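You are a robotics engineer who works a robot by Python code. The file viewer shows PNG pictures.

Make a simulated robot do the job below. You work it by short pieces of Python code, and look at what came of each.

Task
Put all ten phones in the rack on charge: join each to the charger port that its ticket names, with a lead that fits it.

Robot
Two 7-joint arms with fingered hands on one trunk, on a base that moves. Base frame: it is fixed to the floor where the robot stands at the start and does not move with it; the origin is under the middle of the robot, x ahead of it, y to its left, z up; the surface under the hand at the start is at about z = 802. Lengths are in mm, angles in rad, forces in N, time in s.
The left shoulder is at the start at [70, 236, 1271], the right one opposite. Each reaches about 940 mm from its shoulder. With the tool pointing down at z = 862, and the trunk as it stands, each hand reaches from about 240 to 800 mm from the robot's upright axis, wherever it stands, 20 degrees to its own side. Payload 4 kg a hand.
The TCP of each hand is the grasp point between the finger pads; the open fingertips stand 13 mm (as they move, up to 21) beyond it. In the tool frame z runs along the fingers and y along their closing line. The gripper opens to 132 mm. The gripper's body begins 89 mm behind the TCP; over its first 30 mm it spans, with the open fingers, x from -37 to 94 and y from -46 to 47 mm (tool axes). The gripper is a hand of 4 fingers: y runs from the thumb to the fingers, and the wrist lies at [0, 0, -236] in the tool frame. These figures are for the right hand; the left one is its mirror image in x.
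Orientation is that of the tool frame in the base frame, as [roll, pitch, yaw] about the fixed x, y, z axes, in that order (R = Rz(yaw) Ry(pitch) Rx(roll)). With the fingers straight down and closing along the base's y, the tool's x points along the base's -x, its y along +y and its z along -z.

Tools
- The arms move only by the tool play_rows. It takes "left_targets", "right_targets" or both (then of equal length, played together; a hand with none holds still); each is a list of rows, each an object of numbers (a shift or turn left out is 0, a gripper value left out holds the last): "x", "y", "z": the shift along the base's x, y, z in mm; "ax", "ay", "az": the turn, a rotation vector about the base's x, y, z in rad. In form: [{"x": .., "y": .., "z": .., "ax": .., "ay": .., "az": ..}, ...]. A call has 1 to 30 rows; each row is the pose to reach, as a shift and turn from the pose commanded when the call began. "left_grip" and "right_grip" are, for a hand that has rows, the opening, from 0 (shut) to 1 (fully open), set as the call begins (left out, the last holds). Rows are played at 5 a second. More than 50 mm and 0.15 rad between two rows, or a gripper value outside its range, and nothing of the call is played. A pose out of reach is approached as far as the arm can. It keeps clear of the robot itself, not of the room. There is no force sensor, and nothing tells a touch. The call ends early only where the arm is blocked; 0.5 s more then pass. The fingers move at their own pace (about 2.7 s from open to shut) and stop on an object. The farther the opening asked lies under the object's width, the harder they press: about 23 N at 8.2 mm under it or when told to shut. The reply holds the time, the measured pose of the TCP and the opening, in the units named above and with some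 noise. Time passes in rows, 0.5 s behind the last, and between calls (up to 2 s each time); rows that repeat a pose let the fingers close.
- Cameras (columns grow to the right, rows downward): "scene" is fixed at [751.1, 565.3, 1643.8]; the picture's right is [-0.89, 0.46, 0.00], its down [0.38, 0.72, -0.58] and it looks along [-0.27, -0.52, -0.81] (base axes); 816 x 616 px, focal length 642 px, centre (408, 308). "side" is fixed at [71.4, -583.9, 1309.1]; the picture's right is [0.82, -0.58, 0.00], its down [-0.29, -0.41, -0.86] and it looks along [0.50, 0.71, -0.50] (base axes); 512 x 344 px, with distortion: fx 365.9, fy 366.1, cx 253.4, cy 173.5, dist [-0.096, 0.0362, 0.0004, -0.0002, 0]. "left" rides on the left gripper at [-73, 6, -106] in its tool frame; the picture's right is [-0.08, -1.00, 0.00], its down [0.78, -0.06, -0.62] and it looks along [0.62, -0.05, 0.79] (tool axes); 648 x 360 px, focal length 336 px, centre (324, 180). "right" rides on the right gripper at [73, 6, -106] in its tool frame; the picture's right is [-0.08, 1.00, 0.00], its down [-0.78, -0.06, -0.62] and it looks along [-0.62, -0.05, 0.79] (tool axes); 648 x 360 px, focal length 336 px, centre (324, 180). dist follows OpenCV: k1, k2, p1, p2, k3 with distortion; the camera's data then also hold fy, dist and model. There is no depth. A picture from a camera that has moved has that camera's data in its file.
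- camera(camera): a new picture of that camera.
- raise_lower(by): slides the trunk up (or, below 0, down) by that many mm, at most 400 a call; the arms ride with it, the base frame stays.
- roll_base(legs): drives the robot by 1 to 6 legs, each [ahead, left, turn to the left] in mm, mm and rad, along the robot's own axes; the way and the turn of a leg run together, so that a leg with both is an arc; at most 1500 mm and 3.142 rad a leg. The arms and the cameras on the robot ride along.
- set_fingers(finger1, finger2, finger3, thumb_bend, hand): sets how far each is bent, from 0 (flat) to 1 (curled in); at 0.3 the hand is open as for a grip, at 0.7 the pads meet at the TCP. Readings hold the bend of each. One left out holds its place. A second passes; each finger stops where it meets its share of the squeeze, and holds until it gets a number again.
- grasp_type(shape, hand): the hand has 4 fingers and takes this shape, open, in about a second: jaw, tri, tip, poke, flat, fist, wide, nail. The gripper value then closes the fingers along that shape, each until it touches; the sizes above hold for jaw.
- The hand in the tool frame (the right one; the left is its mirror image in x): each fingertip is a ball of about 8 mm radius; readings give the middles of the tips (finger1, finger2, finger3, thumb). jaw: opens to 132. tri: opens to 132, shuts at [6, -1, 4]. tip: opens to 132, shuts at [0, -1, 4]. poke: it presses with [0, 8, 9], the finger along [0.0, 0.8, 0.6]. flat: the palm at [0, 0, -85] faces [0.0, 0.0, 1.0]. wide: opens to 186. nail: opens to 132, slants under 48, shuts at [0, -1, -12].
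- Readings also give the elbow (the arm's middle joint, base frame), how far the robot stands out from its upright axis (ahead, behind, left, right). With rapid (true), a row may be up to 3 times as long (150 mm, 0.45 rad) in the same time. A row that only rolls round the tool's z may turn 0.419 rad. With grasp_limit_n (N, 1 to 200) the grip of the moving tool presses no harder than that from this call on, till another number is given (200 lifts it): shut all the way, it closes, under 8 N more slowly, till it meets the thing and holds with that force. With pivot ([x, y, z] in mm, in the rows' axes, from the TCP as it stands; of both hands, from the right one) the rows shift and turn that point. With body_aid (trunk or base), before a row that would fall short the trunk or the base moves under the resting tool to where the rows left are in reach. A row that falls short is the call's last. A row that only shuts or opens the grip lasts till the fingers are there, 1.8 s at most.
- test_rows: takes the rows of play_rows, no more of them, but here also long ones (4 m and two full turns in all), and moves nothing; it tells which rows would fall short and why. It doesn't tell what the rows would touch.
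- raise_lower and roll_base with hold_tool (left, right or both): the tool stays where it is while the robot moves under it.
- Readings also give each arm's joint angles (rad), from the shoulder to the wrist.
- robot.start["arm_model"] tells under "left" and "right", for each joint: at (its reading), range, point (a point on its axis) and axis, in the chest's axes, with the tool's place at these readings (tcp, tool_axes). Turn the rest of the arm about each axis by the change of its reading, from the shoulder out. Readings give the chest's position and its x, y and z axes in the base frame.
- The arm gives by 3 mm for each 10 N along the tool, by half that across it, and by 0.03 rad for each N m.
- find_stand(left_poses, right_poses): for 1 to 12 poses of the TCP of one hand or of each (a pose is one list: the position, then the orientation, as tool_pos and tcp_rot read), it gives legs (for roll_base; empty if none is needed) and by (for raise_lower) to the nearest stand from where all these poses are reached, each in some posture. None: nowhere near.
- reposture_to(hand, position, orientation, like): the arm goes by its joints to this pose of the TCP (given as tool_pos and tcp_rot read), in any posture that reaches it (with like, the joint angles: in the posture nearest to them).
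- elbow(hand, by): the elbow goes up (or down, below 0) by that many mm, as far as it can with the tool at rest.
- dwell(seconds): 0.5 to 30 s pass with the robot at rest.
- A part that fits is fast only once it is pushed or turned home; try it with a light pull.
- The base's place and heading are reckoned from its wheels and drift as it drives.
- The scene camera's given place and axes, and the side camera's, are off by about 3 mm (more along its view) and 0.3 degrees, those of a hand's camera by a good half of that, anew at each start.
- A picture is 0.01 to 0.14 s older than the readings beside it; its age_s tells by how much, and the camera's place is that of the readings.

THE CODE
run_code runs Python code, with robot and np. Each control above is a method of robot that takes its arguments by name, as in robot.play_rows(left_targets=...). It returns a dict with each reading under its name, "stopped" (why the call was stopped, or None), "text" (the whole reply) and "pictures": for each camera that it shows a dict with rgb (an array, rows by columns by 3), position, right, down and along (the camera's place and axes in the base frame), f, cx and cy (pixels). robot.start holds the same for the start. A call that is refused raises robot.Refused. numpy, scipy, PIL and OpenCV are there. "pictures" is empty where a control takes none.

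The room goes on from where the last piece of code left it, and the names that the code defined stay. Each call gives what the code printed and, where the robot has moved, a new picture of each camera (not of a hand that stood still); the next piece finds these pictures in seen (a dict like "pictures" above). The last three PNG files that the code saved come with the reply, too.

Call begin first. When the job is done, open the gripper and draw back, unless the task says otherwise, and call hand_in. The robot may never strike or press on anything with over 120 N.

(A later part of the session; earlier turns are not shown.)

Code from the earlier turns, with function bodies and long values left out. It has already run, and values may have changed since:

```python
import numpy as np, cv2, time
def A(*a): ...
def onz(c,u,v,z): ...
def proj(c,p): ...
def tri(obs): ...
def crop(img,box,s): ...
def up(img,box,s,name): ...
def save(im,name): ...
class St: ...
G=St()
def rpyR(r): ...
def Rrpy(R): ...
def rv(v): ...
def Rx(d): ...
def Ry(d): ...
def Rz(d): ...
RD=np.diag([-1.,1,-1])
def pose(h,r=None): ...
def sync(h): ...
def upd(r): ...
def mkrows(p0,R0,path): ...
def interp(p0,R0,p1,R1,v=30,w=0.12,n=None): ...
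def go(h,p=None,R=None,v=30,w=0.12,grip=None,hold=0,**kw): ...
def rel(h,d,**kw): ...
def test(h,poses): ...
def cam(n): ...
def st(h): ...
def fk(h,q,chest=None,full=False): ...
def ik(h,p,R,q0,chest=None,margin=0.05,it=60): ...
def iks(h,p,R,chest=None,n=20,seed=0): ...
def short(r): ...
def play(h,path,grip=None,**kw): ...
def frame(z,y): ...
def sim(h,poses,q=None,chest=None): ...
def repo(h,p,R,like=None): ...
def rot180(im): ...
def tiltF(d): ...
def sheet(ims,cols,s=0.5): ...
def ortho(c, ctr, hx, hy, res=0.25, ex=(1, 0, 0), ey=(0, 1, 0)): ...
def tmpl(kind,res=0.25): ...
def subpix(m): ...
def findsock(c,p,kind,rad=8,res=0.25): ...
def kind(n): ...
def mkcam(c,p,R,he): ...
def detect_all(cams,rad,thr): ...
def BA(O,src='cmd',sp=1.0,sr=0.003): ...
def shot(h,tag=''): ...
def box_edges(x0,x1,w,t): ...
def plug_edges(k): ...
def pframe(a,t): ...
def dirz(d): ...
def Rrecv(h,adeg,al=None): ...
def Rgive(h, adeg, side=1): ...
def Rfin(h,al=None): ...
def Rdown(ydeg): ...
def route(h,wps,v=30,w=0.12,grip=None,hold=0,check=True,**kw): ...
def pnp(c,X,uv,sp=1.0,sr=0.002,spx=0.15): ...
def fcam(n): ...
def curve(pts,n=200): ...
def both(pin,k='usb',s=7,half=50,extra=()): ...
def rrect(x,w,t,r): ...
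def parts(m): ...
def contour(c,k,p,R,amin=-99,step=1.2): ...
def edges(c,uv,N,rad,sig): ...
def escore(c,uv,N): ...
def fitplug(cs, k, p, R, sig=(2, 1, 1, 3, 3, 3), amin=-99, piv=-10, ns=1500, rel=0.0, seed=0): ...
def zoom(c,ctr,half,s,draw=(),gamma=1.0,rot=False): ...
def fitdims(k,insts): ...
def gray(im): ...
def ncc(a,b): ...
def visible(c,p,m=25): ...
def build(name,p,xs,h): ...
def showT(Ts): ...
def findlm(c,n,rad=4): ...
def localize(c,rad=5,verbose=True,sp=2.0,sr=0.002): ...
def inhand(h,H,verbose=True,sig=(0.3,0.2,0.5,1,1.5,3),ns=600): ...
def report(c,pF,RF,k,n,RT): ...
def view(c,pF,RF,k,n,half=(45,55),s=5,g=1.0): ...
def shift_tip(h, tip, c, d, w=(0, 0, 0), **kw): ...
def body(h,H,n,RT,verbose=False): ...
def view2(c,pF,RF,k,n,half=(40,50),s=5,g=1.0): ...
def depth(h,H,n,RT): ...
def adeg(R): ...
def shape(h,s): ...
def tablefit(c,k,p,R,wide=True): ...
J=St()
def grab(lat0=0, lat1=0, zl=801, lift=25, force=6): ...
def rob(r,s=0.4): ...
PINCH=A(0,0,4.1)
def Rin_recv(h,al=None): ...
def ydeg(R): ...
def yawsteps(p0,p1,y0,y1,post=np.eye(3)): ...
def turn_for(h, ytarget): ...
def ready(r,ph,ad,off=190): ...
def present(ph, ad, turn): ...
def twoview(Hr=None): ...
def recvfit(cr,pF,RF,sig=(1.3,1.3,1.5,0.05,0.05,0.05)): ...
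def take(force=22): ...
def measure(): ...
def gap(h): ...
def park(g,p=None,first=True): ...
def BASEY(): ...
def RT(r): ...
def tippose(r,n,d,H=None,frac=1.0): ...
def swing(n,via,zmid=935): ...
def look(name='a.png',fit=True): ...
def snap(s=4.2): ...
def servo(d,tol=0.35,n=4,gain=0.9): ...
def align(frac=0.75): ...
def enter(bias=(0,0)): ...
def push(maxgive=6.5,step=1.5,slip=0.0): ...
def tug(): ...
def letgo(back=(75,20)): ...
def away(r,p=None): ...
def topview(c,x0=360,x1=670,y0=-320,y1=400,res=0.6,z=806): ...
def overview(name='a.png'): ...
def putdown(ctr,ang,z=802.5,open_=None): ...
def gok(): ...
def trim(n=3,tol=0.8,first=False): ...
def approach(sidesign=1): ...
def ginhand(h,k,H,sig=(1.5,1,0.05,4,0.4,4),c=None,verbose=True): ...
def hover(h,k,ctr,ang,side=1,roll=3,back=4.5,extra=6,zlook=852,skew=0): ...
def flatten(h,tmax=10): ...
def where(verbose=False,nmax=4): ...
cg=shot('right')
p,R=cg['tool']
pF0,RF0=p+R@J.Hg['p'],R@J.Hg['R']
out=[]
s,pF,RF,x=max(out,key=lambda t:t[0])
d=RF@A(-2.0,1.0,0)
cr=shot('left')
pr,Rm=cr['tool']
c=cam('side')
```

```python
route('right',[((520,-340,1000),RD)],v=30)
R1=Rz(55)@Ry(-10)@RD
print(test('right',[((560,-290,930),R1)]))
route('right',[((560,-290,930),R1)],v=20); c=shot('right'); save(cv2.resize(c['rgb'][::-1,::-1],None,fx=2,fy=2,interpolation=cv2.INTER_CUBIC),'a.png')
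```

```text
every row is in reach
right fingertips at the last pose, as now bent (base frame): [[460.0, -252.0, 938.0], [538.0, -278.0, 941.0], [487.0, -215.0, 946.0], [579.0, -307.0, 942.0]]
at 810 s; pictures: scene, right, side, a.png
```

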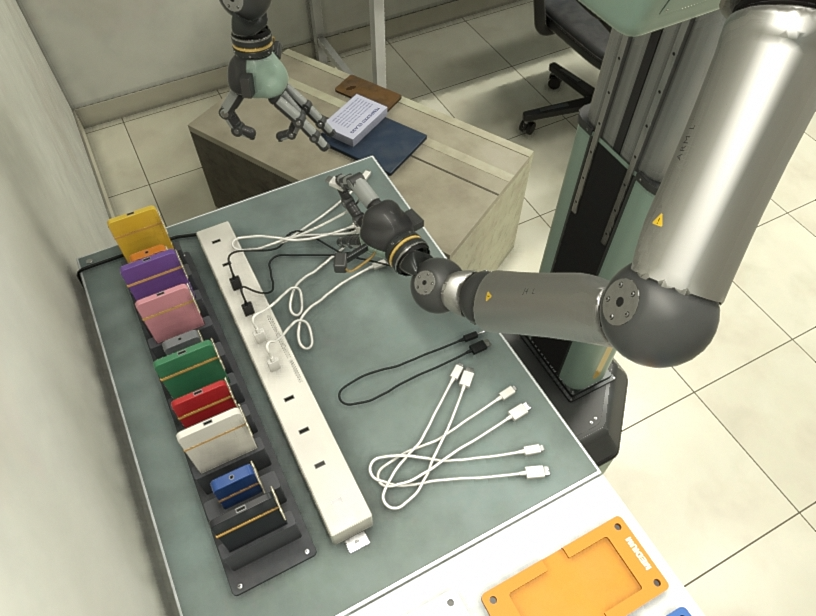

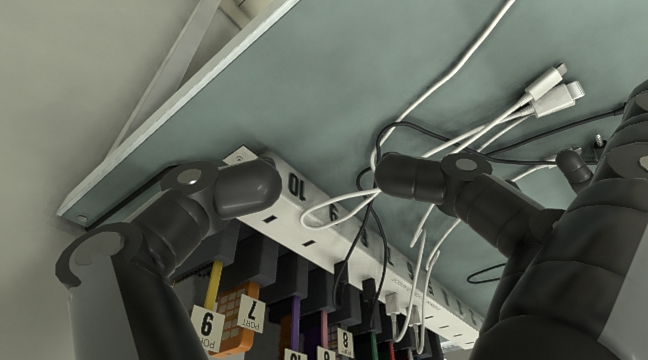

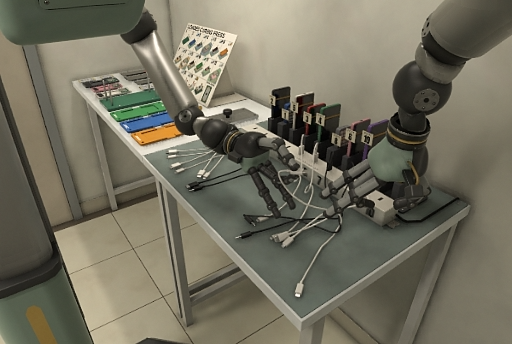

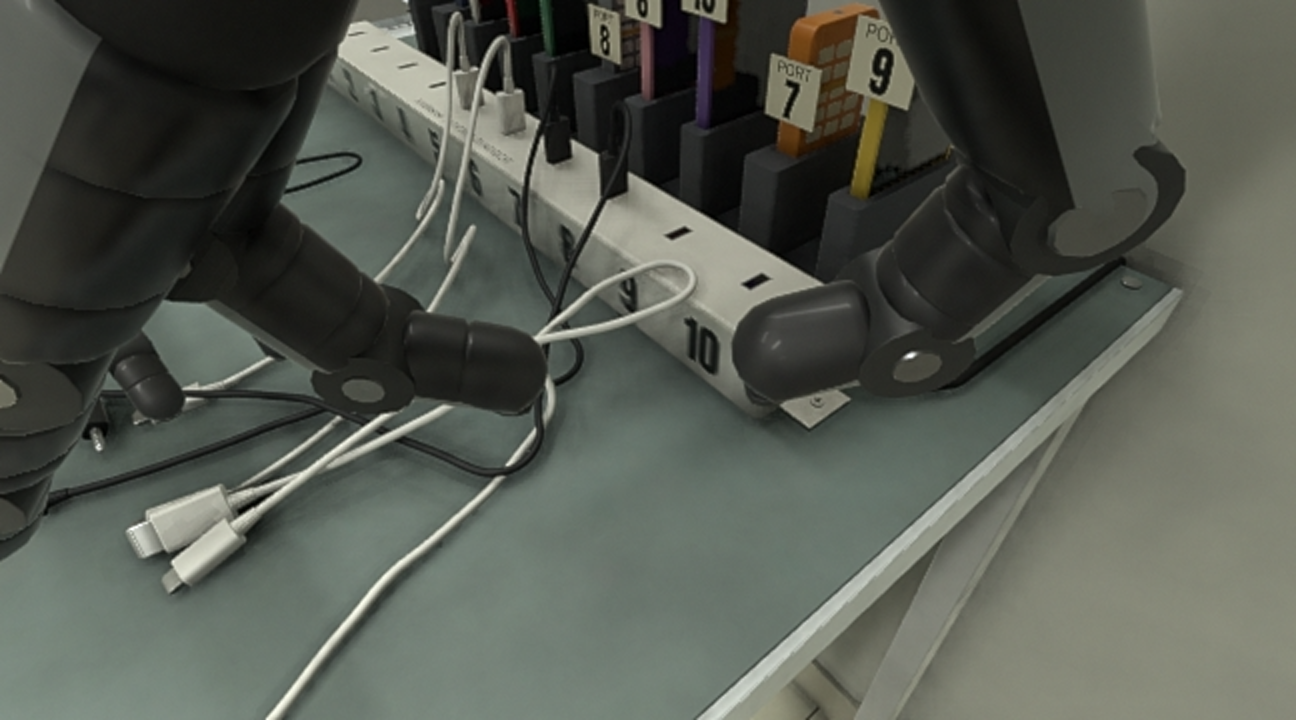

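```python
R1=Rz(75)@Ry(-12)@RD
route('right',[((600,-255,960),R1)],v=20); c=shot('right'); save(cv2.resize(c['rgb'][::-1,::-1],None,fx=2,fy=2,interpolation=cv2.INTER_CUBIC),'a.png'); cA=c
R1=Rz(30)@Ry(-5)@RD
route('right',[((560,-265,960),R1)],v=20); c=shot('right'); save(cv2.resize(c['rgb'][::-1,::-1],None,fx=2,fy=2,interpolation=cv2.INTER_CUBIC),'b.png'); cB=c
```

```text
at 813 s; pictures: scene, right, side, a.png, b.png
```

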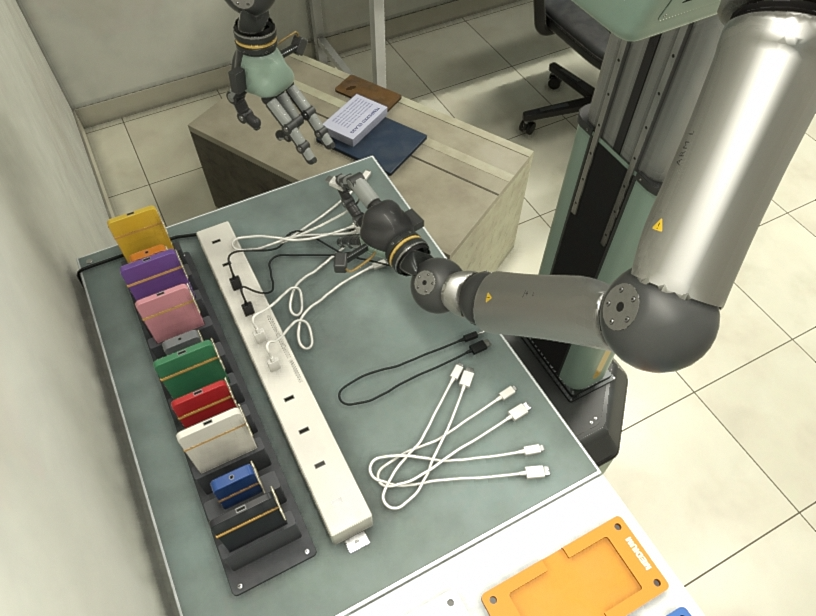

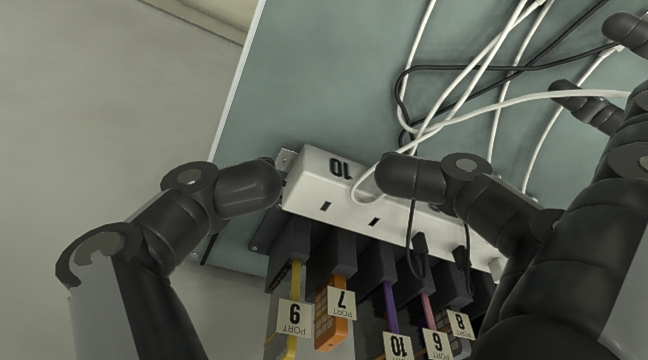

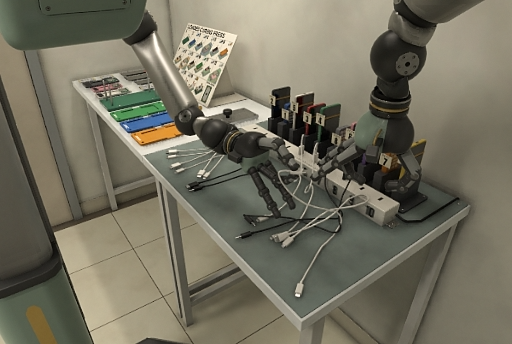

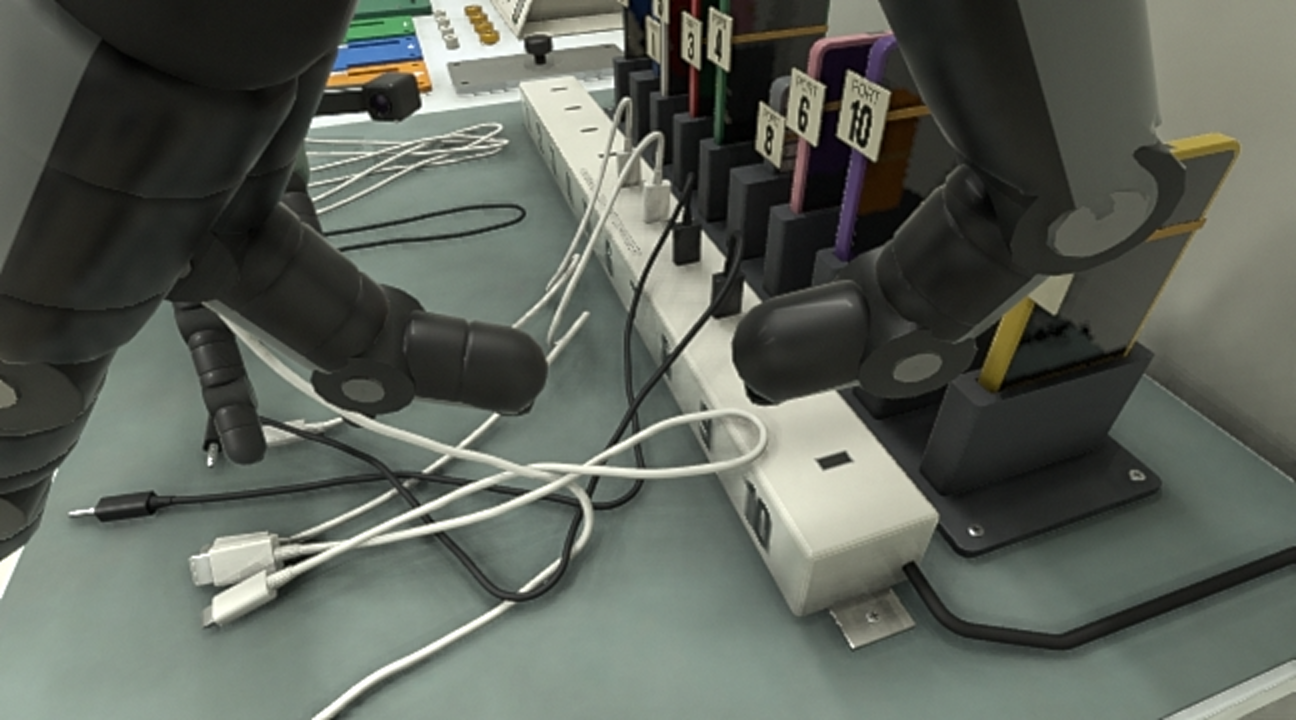

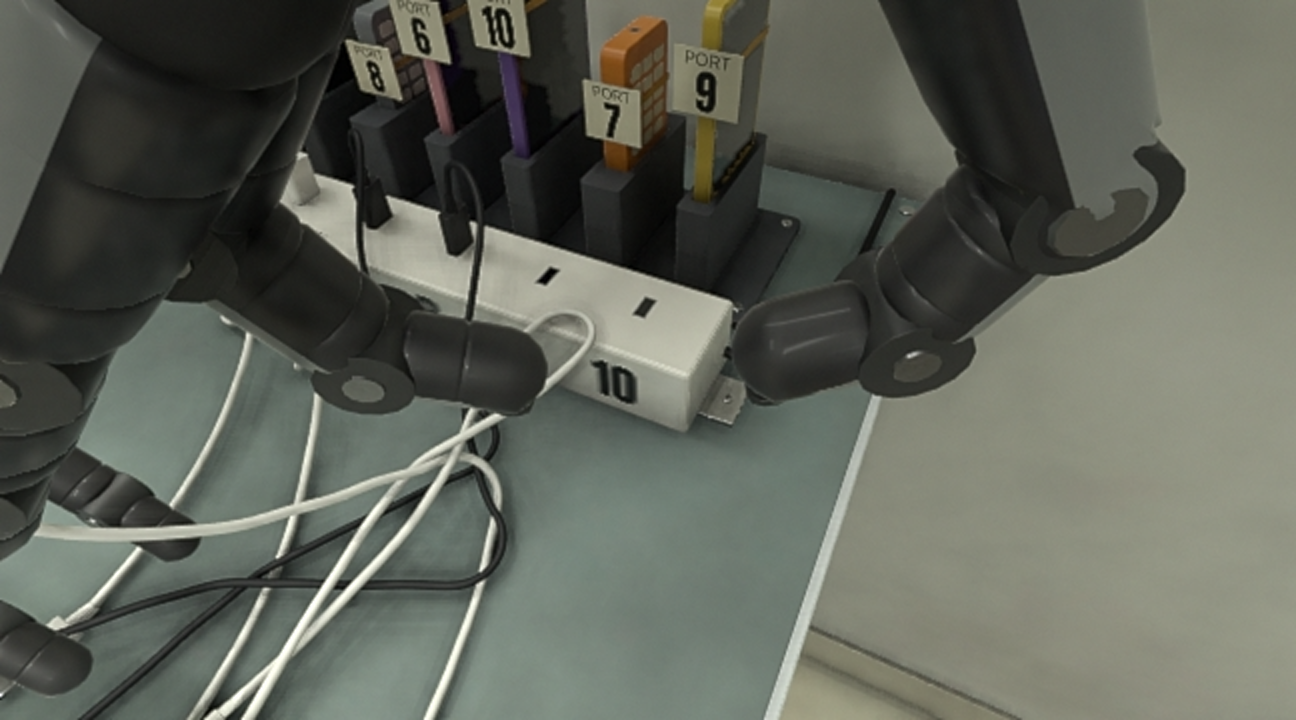

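```python
route('right',[((520,-340,1020),RD),((450,-450,1020),RD)],v=30)
swing('P9',[(-5,-40,38),(-2,-35,12),(-2,0,10)])
```

```text
loc P10:0.1 Tgrey:0.1 Torange:0.1 d [ 0.04  0.06 -1.01] [-0.05  0.04  0.14]
fit [-0.   -0.   -0.18 -1.19 -1.43  1.44] 4.31
tip-socket [-2.59 -0.45  7.99] tilt [3.27 1.3  1.5 ]
at 831 s; pictures: scene, right, left, side, a.png
```

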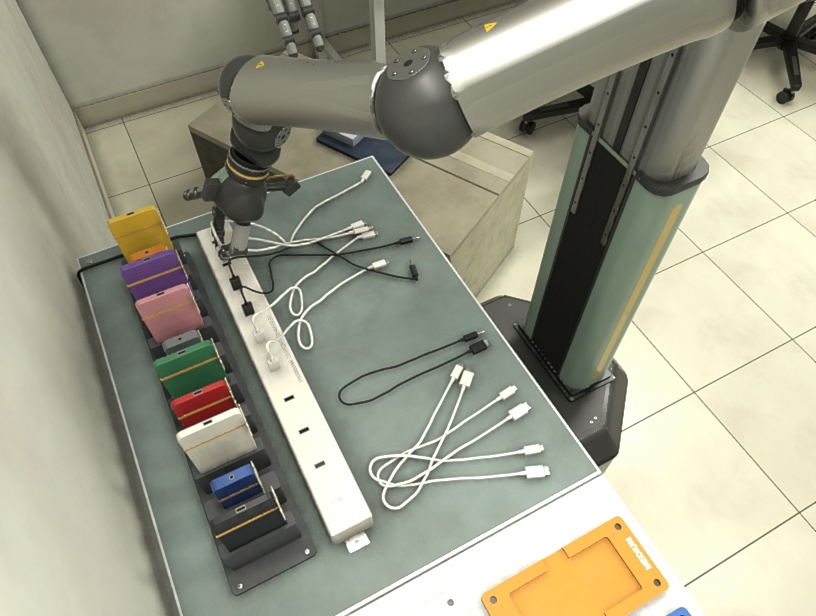

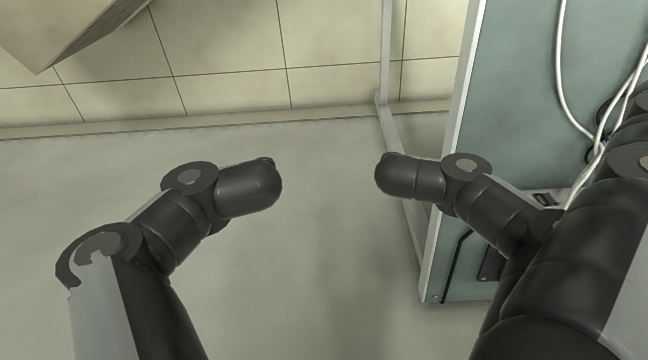

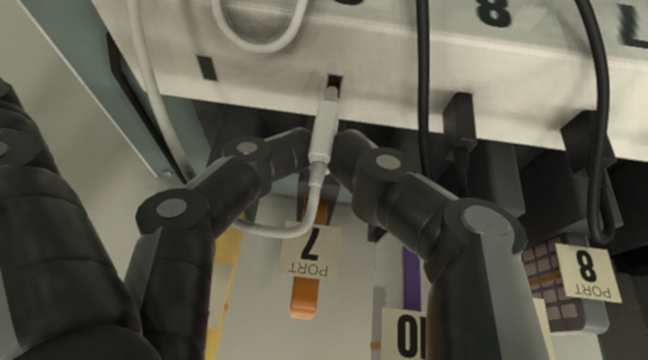

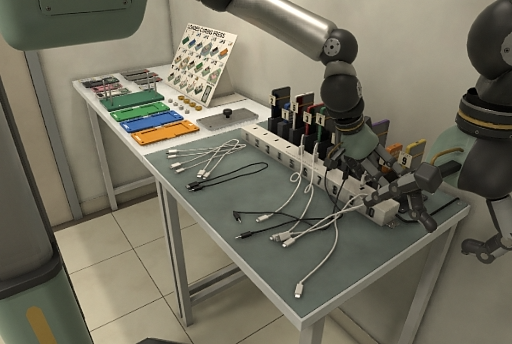

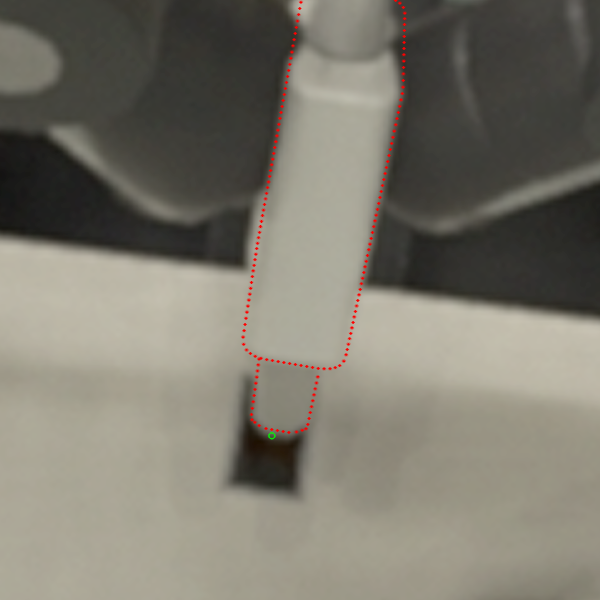

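```python
align(); enter()
```

```text
loc P10:0.1 Tgrey:0.1 Torange:0.1 d [-1.31 -0.79 -1.55] [-0.09  0.06  0.21]
fit [-0.01 -0.01  0.02 -0.23  0.41 -0.5 ] 4.69
tip-socket [-2.97  0.82  5.03] tilt [ 1.67 -0.23  0.55]
at [-1.66  0.02  1.16] lag [-0.15  0.21 -0.61] n 3
at [ 0.01 -0.31 -0.65] lag [-0.84 -0.46 -1.49] n 3
in  [ 1.14 -0.18 -1.45] give [ 0.24 -0.74  0.32]
at 838 s; pictures: scene, left, side, a.png
```

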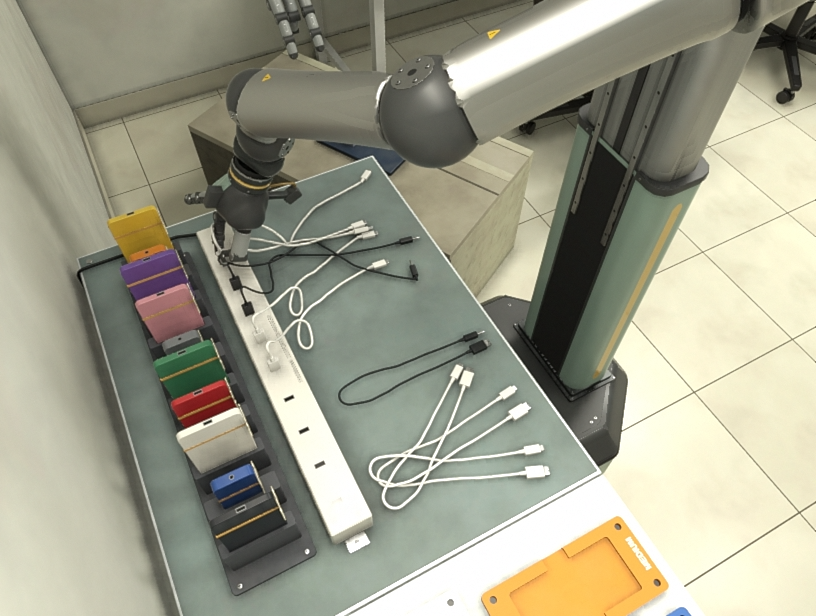

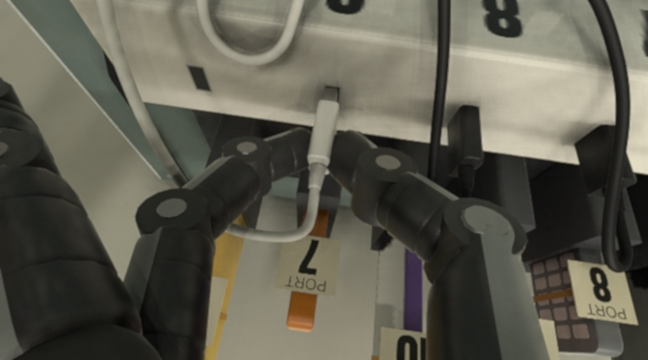

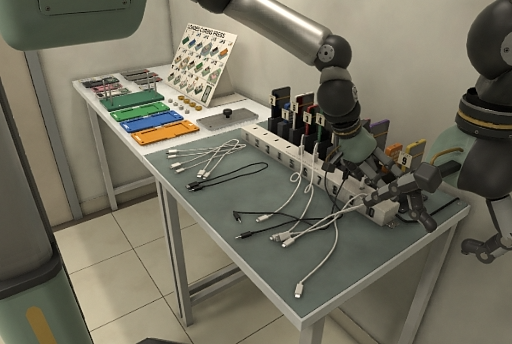

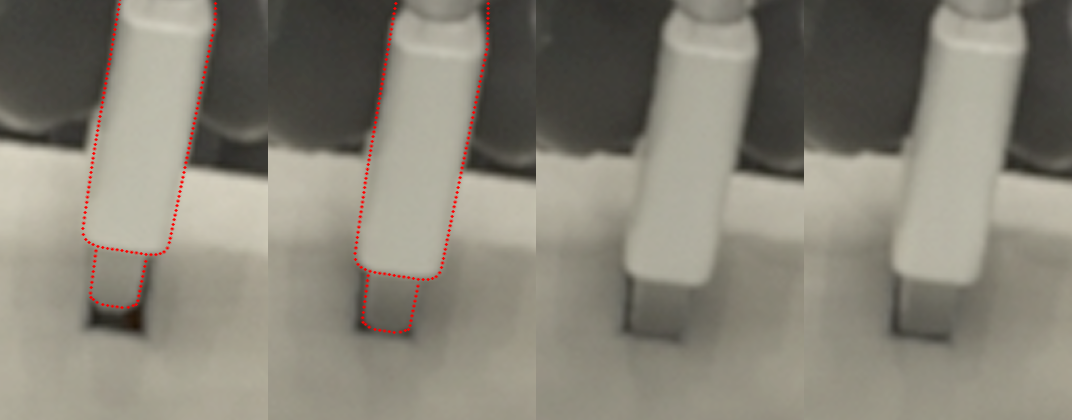

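```python
ok=push(); print(ok)
if ok and tug()<1.2: letgo(); away('left',(480,250,1020)); overview()
```

```text
push [ 0.98 -0.23 -2.02] give 1.3
push [ 0.86 -0.3  -2.15] give 2.6
push [ 1.01 -0.55 -3.07] give 3.2
push [ 1.22 -0.33 -3.91] give 3.9
push [ 1.4  -0.21 -4.47] give 4.8
push [ 1.25 -0.07 -5.31] give 5.5
push [ 0.4   0.18 -8.13] give 4.1
push [ 0.07  0.09 -9.  ] give 4.8
push [ 0.04 -0.04 -9.21] give 6.1
relaxed [-0.32  0.17 -8.47] give [ 0.88 -0.83  0.75]
True
tug: rose 0.42 give [ 0.78 -0.44 -0.84]
at 858 s; pictures: scene, left, side, b.png, c.png, a.png
```

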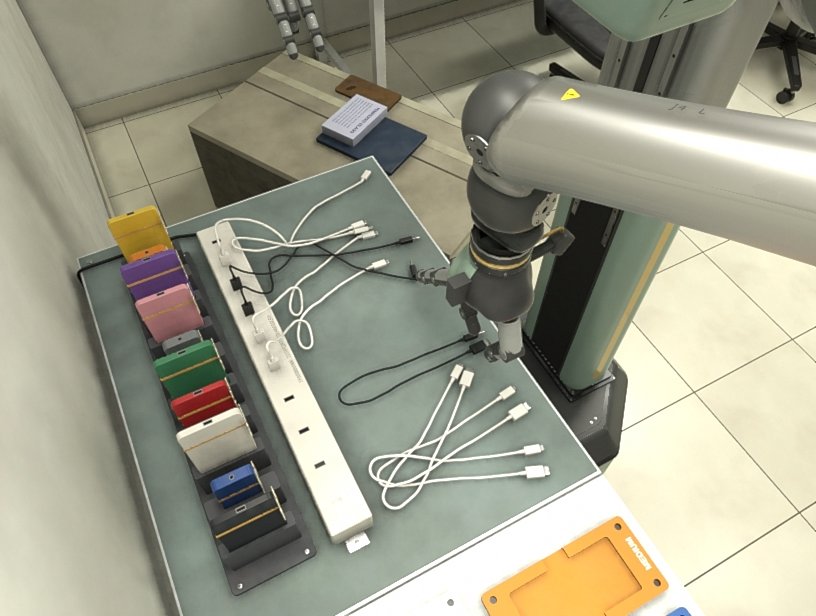

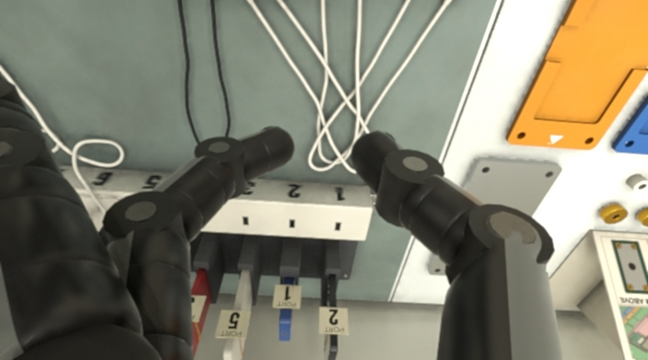

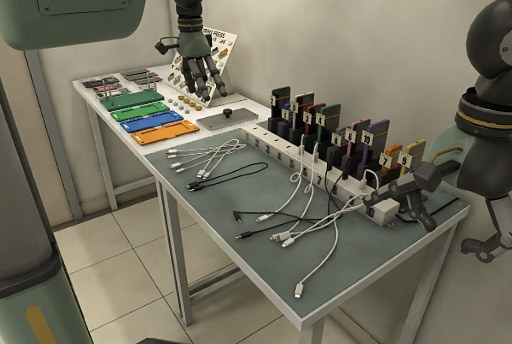

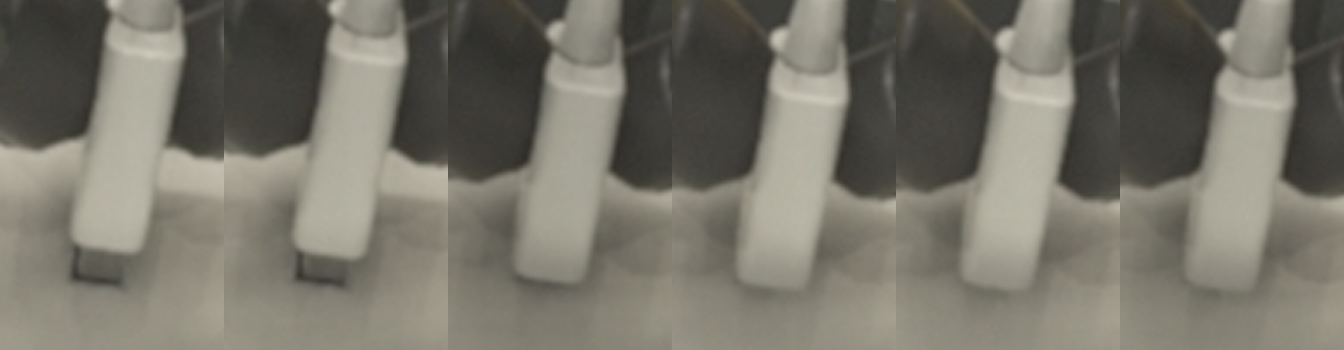

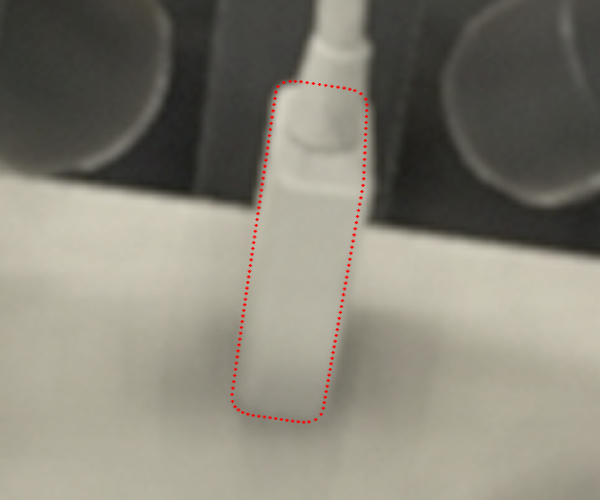

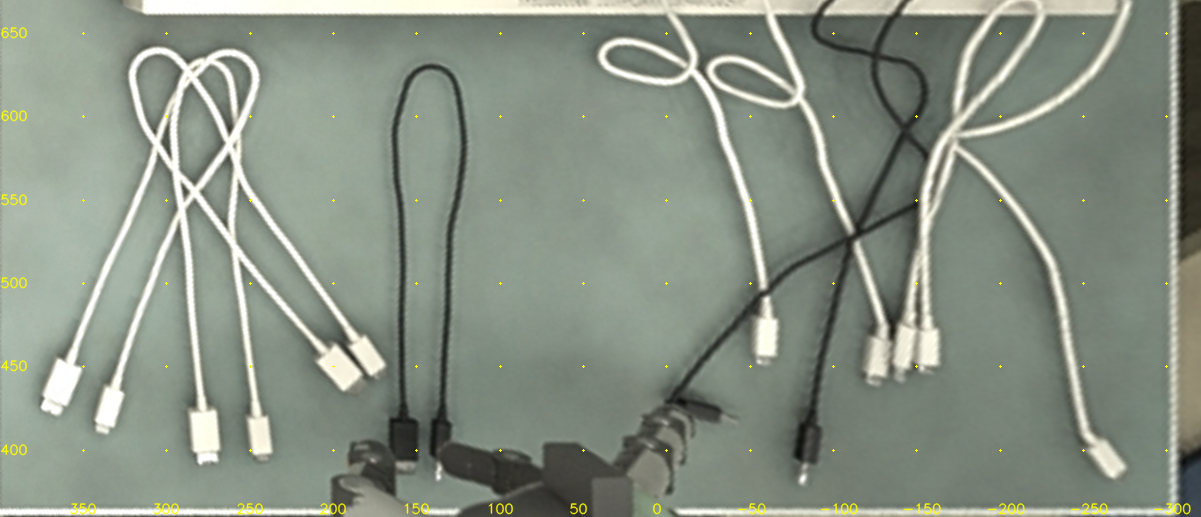

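```python
route('right',[((450,-300,1000),RD),((430,-150,890),RD)],v=30,hold=2); c=shot('right'); cA=c
save(cv2.resize(c['rgb'][::-1,::-1],None,fx=2,fy=2,interpolation=cv2.INTER_CUBIC),'a.png')
route('right',[((520,-175,930),RD)],v=20,hold=2); c=shot('right'); cB=c
save(cv2.resize(c['rgb'][::-1,::-1],None,fx=2,fy=2,interpolation=cv2.INTER_CUBIC),'b.png')
```

```text
at 864 s; pictures: scene, right, side, a.png, b.png
```

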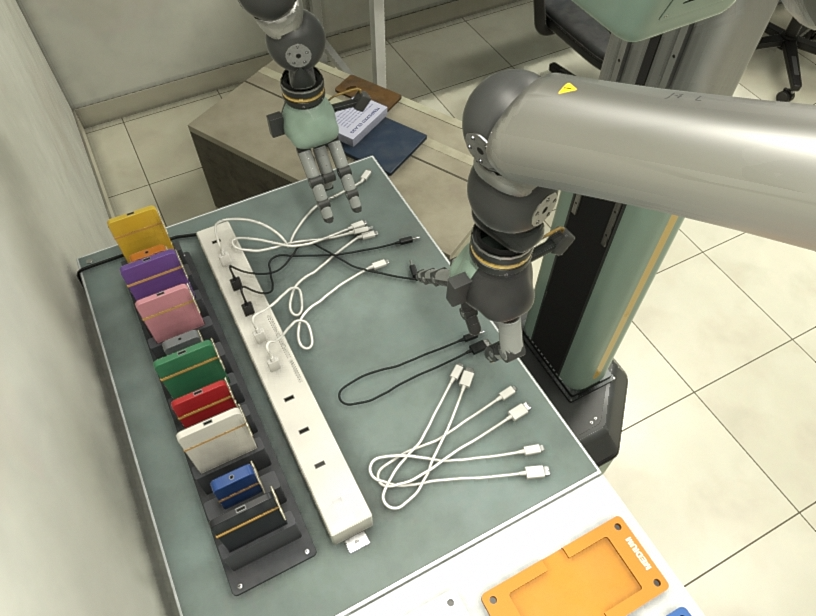

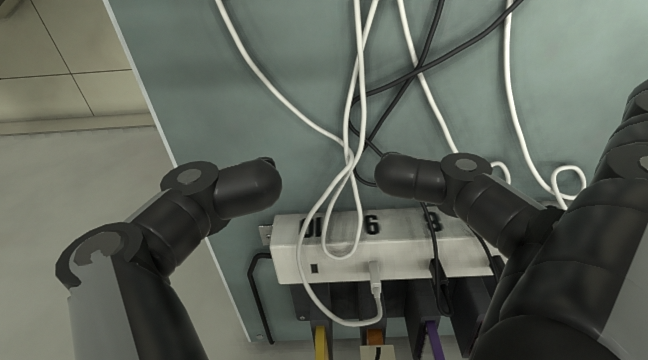

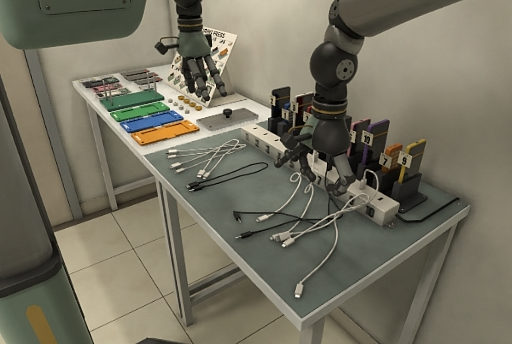

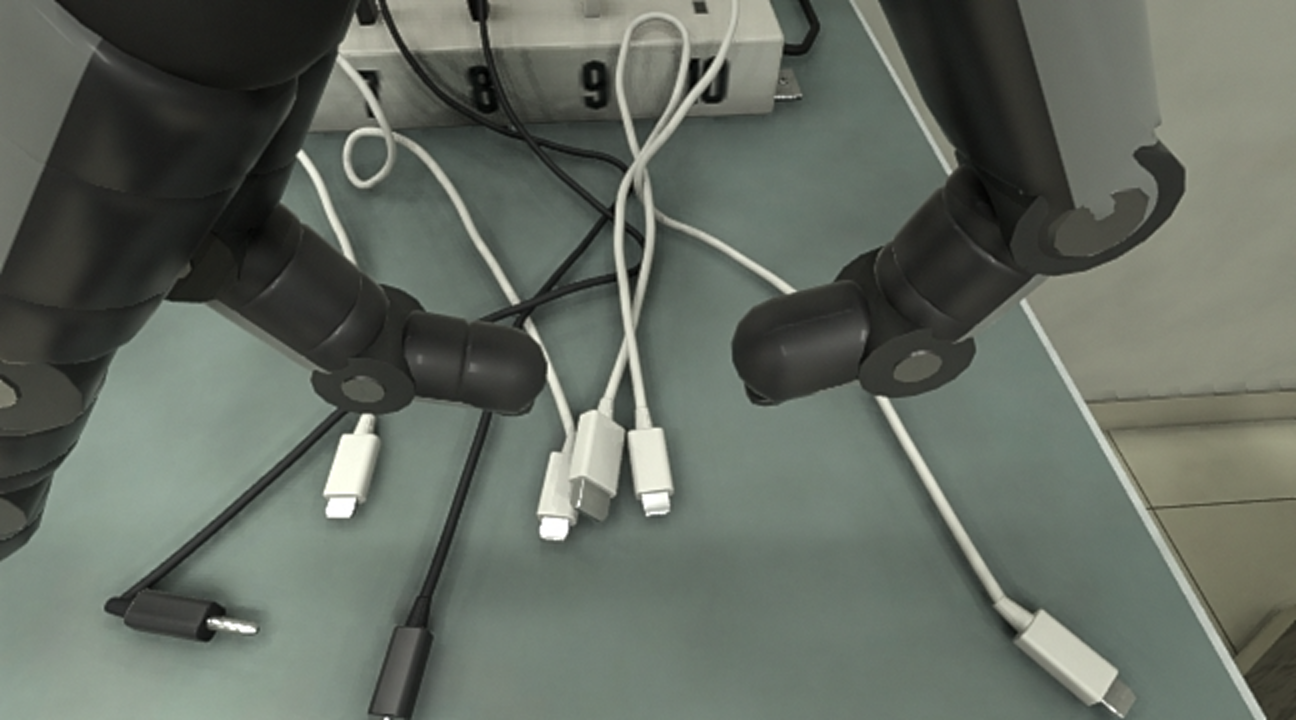

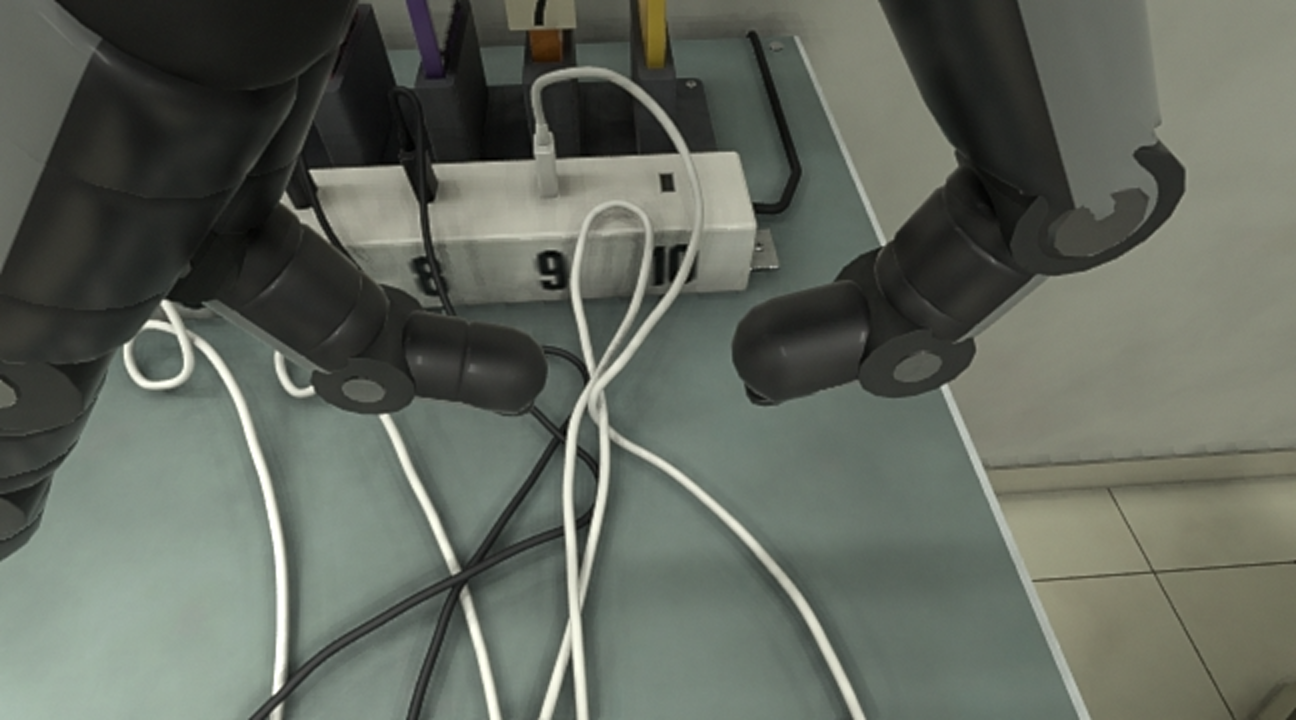

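```python
pc,Rc,x,s=tablefit(cA,'c',A(444,-126,804),pframe(dirz(175),[0,0,1])); print('C_s',pc,adeg(Rc),s)
pb,Rb,x,s=tablefit(cA,'c',A(450,-157,804),pframe(dirz(185),[0,0,1])); print('B_s',pb,adeg(Rb),s)
R0=pframe(dirz(175),[0,0,1]); best=[]
for ro in (-55,55):
    pu,Ru,x,s=fitplug([cA],'usb',A(450,-139,810),R0@Rx(ro),sig=(3,3,1.5,10,5,6),ns=3000); print(ro,pu,x[:6],s); best.append((s,pu,Ru))
s,pu,Ru=max(best,key=lambda t:t[0]); print(Ru)
save(zoom(cA,pu-8*Ru[:,0],(60,50),7,[('plug','usb',pu,Ru),('plug','c',pc,Rc),('plug','c',pb,Rb)]),'a.png')
upd(robot.grasp_type(shape='poke',hand='right')); upd(robot.dwell(seconds=2)); print(G.last['right_fingertips'],G.last['right_bend'])
c=cam('side'); up(c['rgb'],(260,100,400,240),5,'b.png')
```

```text
C_s [ 446.1  -124.84  804.01] 168.78144344776055 6.332717591821275
B_s [ 452.37 -155.89  803.97] 183.61245081058257 7.416722287218969
-55 [ 454.04 -136.66  808.94] [-3.78  0.19 -2.51  5.7   1.46 -5.05] 5.928270029496732
55 [ 450.25 -136.04  809.96] [  0.06  -1.96   1.46 -18.37  -5.62   0.39] 4.762942646223806
[[-0.99 -0.15 -0.09]
 [ 0.16 -0.64 -0.75]
 [ 0.05 -0.76  0.65]]
[[22.7, 11.2, -33.1], [0.1, 11.2, -33.5], [-23.3, 11.0, -32.7], [-0.6, -0.6, 3.7]] [0.81, 0.81, 0.81, 0.34]
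at 868 s; pictures: scene, right, side, a.png, b.png
```

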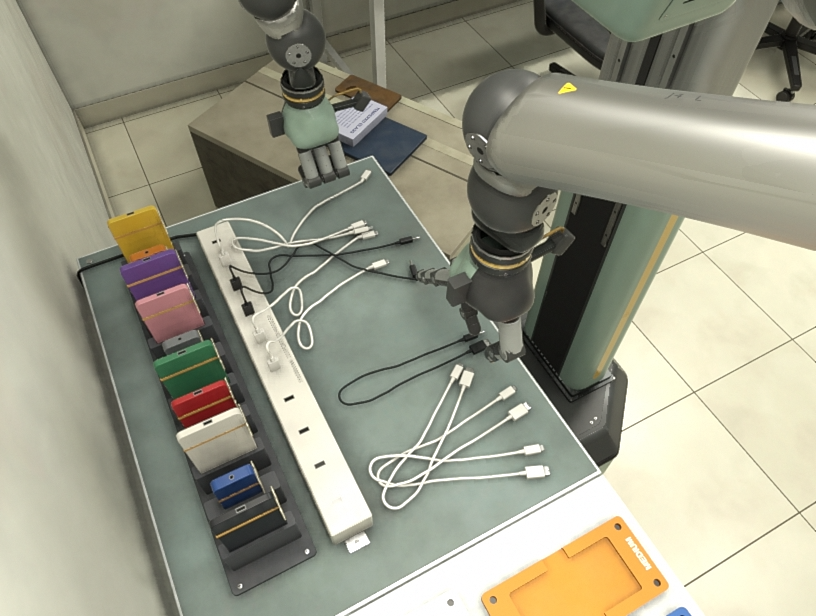

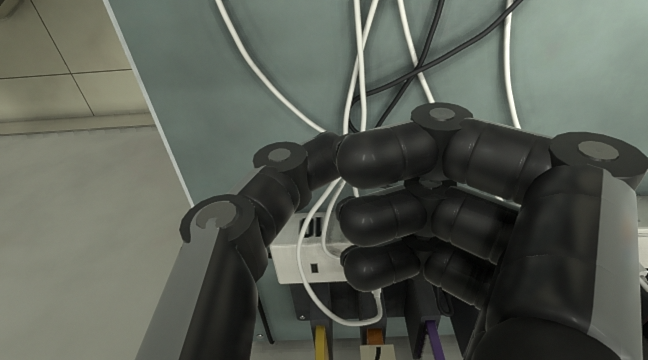

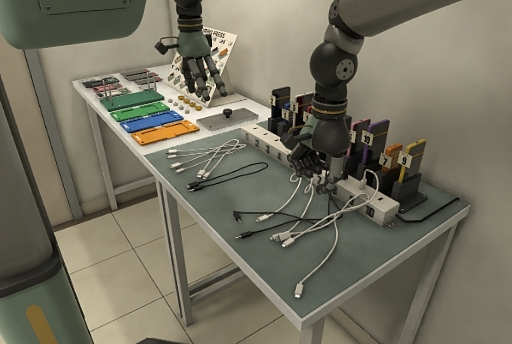

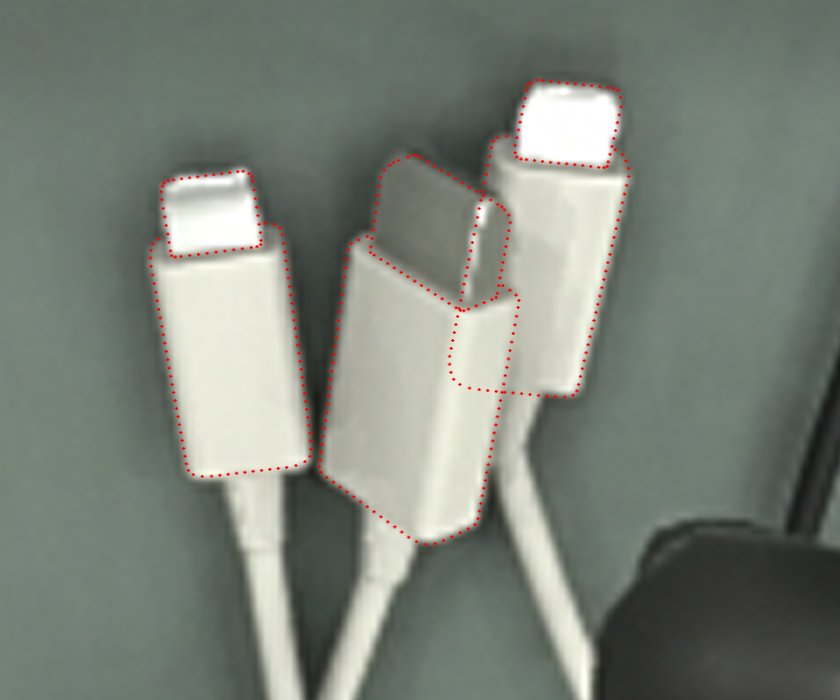

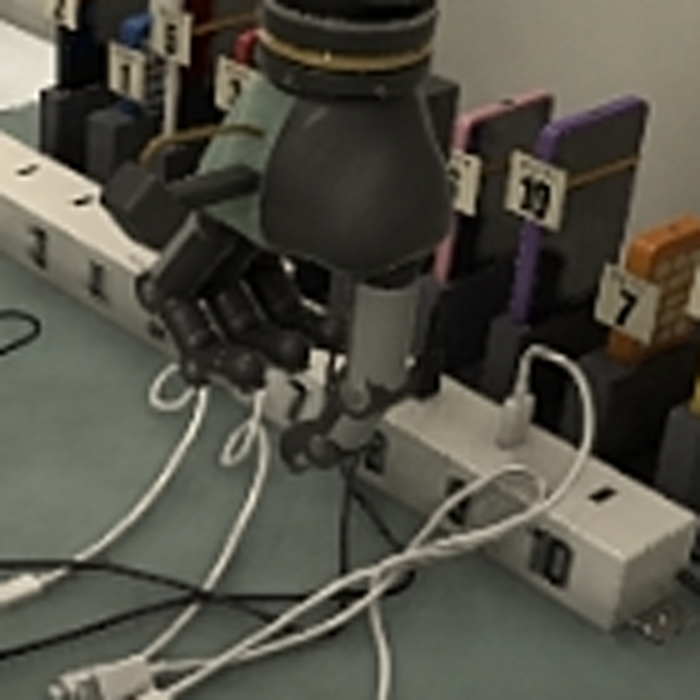

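```python
lib16=r'''
def tipat(h,R,p):
    # TCP position that puts the thumb ball centre at p
    return A(p)-R@A(G.last[h+'_fingertips'][3])
def ballpos(h):
    p,R=pose(h); return p+R@A(G.last[h+'_fingertips'][3])
def cshot(h,half=(130,90),s=2.6,ctr=(324,150)): return zoom(shot(h),ctr,half,s,rot=True)
'''
exec(lib16); open('lib16.py','w').write(lib16)
h='right'; Rp=RD@Rx(18); print(Rp@A(0,.8,.6))
q=pb-10*Rb[:,0]; q[1]-=1
route(h,[(tipat(h,Rp,(q[0],q[1],880)),Rp),(tipat(h,Rp,(q[0],q[1],826)),Rp)],v=12,hold=2); ims=[cshot(h)]; print(ballpos(h))
for z in (818,816,814.5):
    go(h,tipat(h,Rp,(q[0],q[1],z)),v=2,hold=2); print(z,ballpos(h))
ims.append(cshot(h)); save(np.hstack(ims),'a.png')
c=cam('side'); up(c['rgb'],(230,170,350,280),6,'b.png')
```

```text
[ 0.    0.58 -0.82]
[ 460.71 -157.02  827.07]
818 [ 461.52 -155.82  819.37]
816 [ 461.52 -156.11  819.57]
814.5 [ 461.62 -155.82  819.37]
at 874 s; pictures: scene, right, side, a.png, b.png
```

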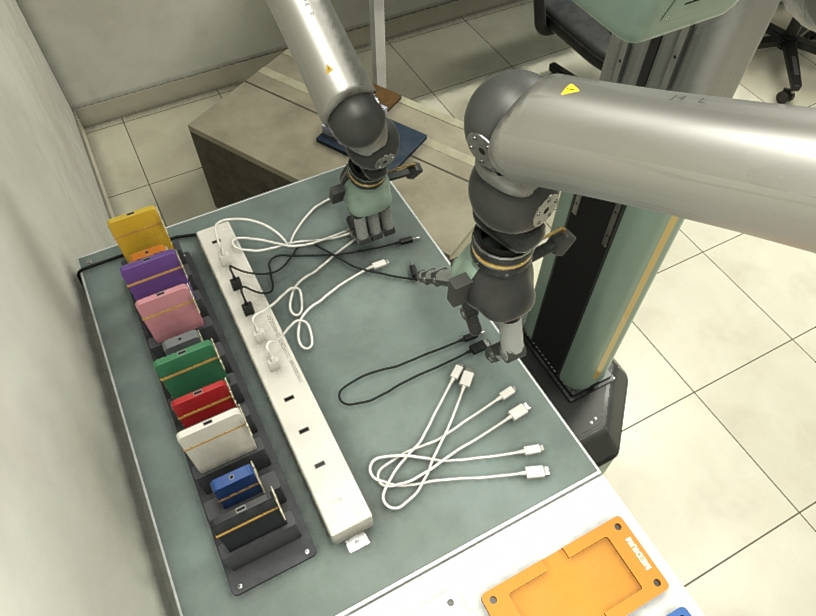

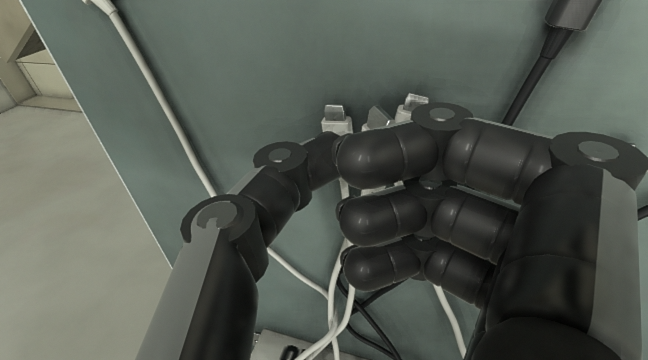

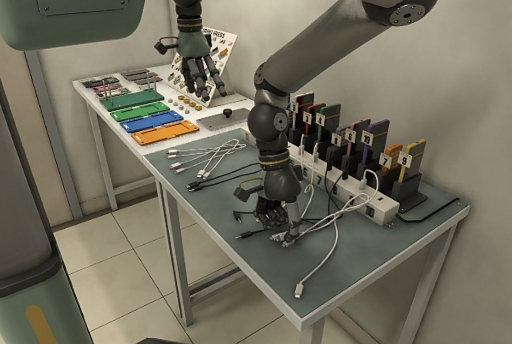

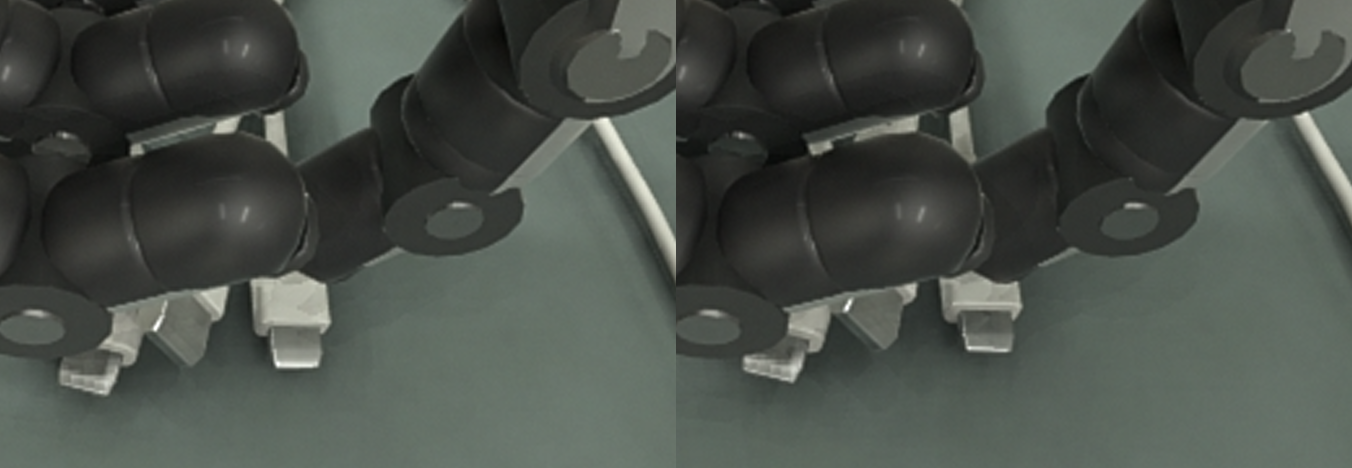

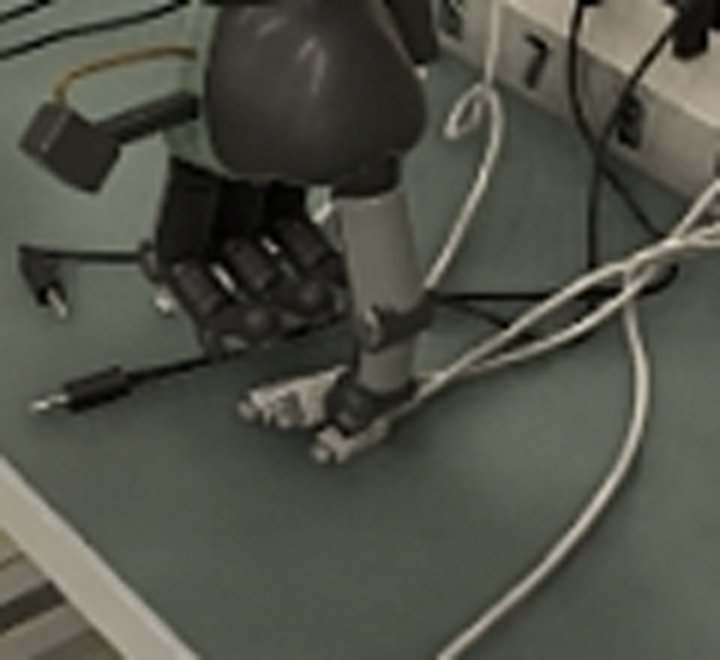

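```python
go(h,tipat(h,Rp,(q[0],q[1],817.2)),v=2,hold=1); ims=[]
rel(h,(0,-6,0),v=1.5,hold=1); ims.append(cshot(h)); print(ballpos(h))
rel(h,(0,-6,0),v=1.5,hold=1); ims.append(cshot(h)); print(ballpos(h)); save(np.hstack(ims),'a.png')
```

```text
[ 460.61 -160.01  820.27]
[ 460.81 -167.63  817.56]
at 877 s; pictures: scene, right, side, a.png
```

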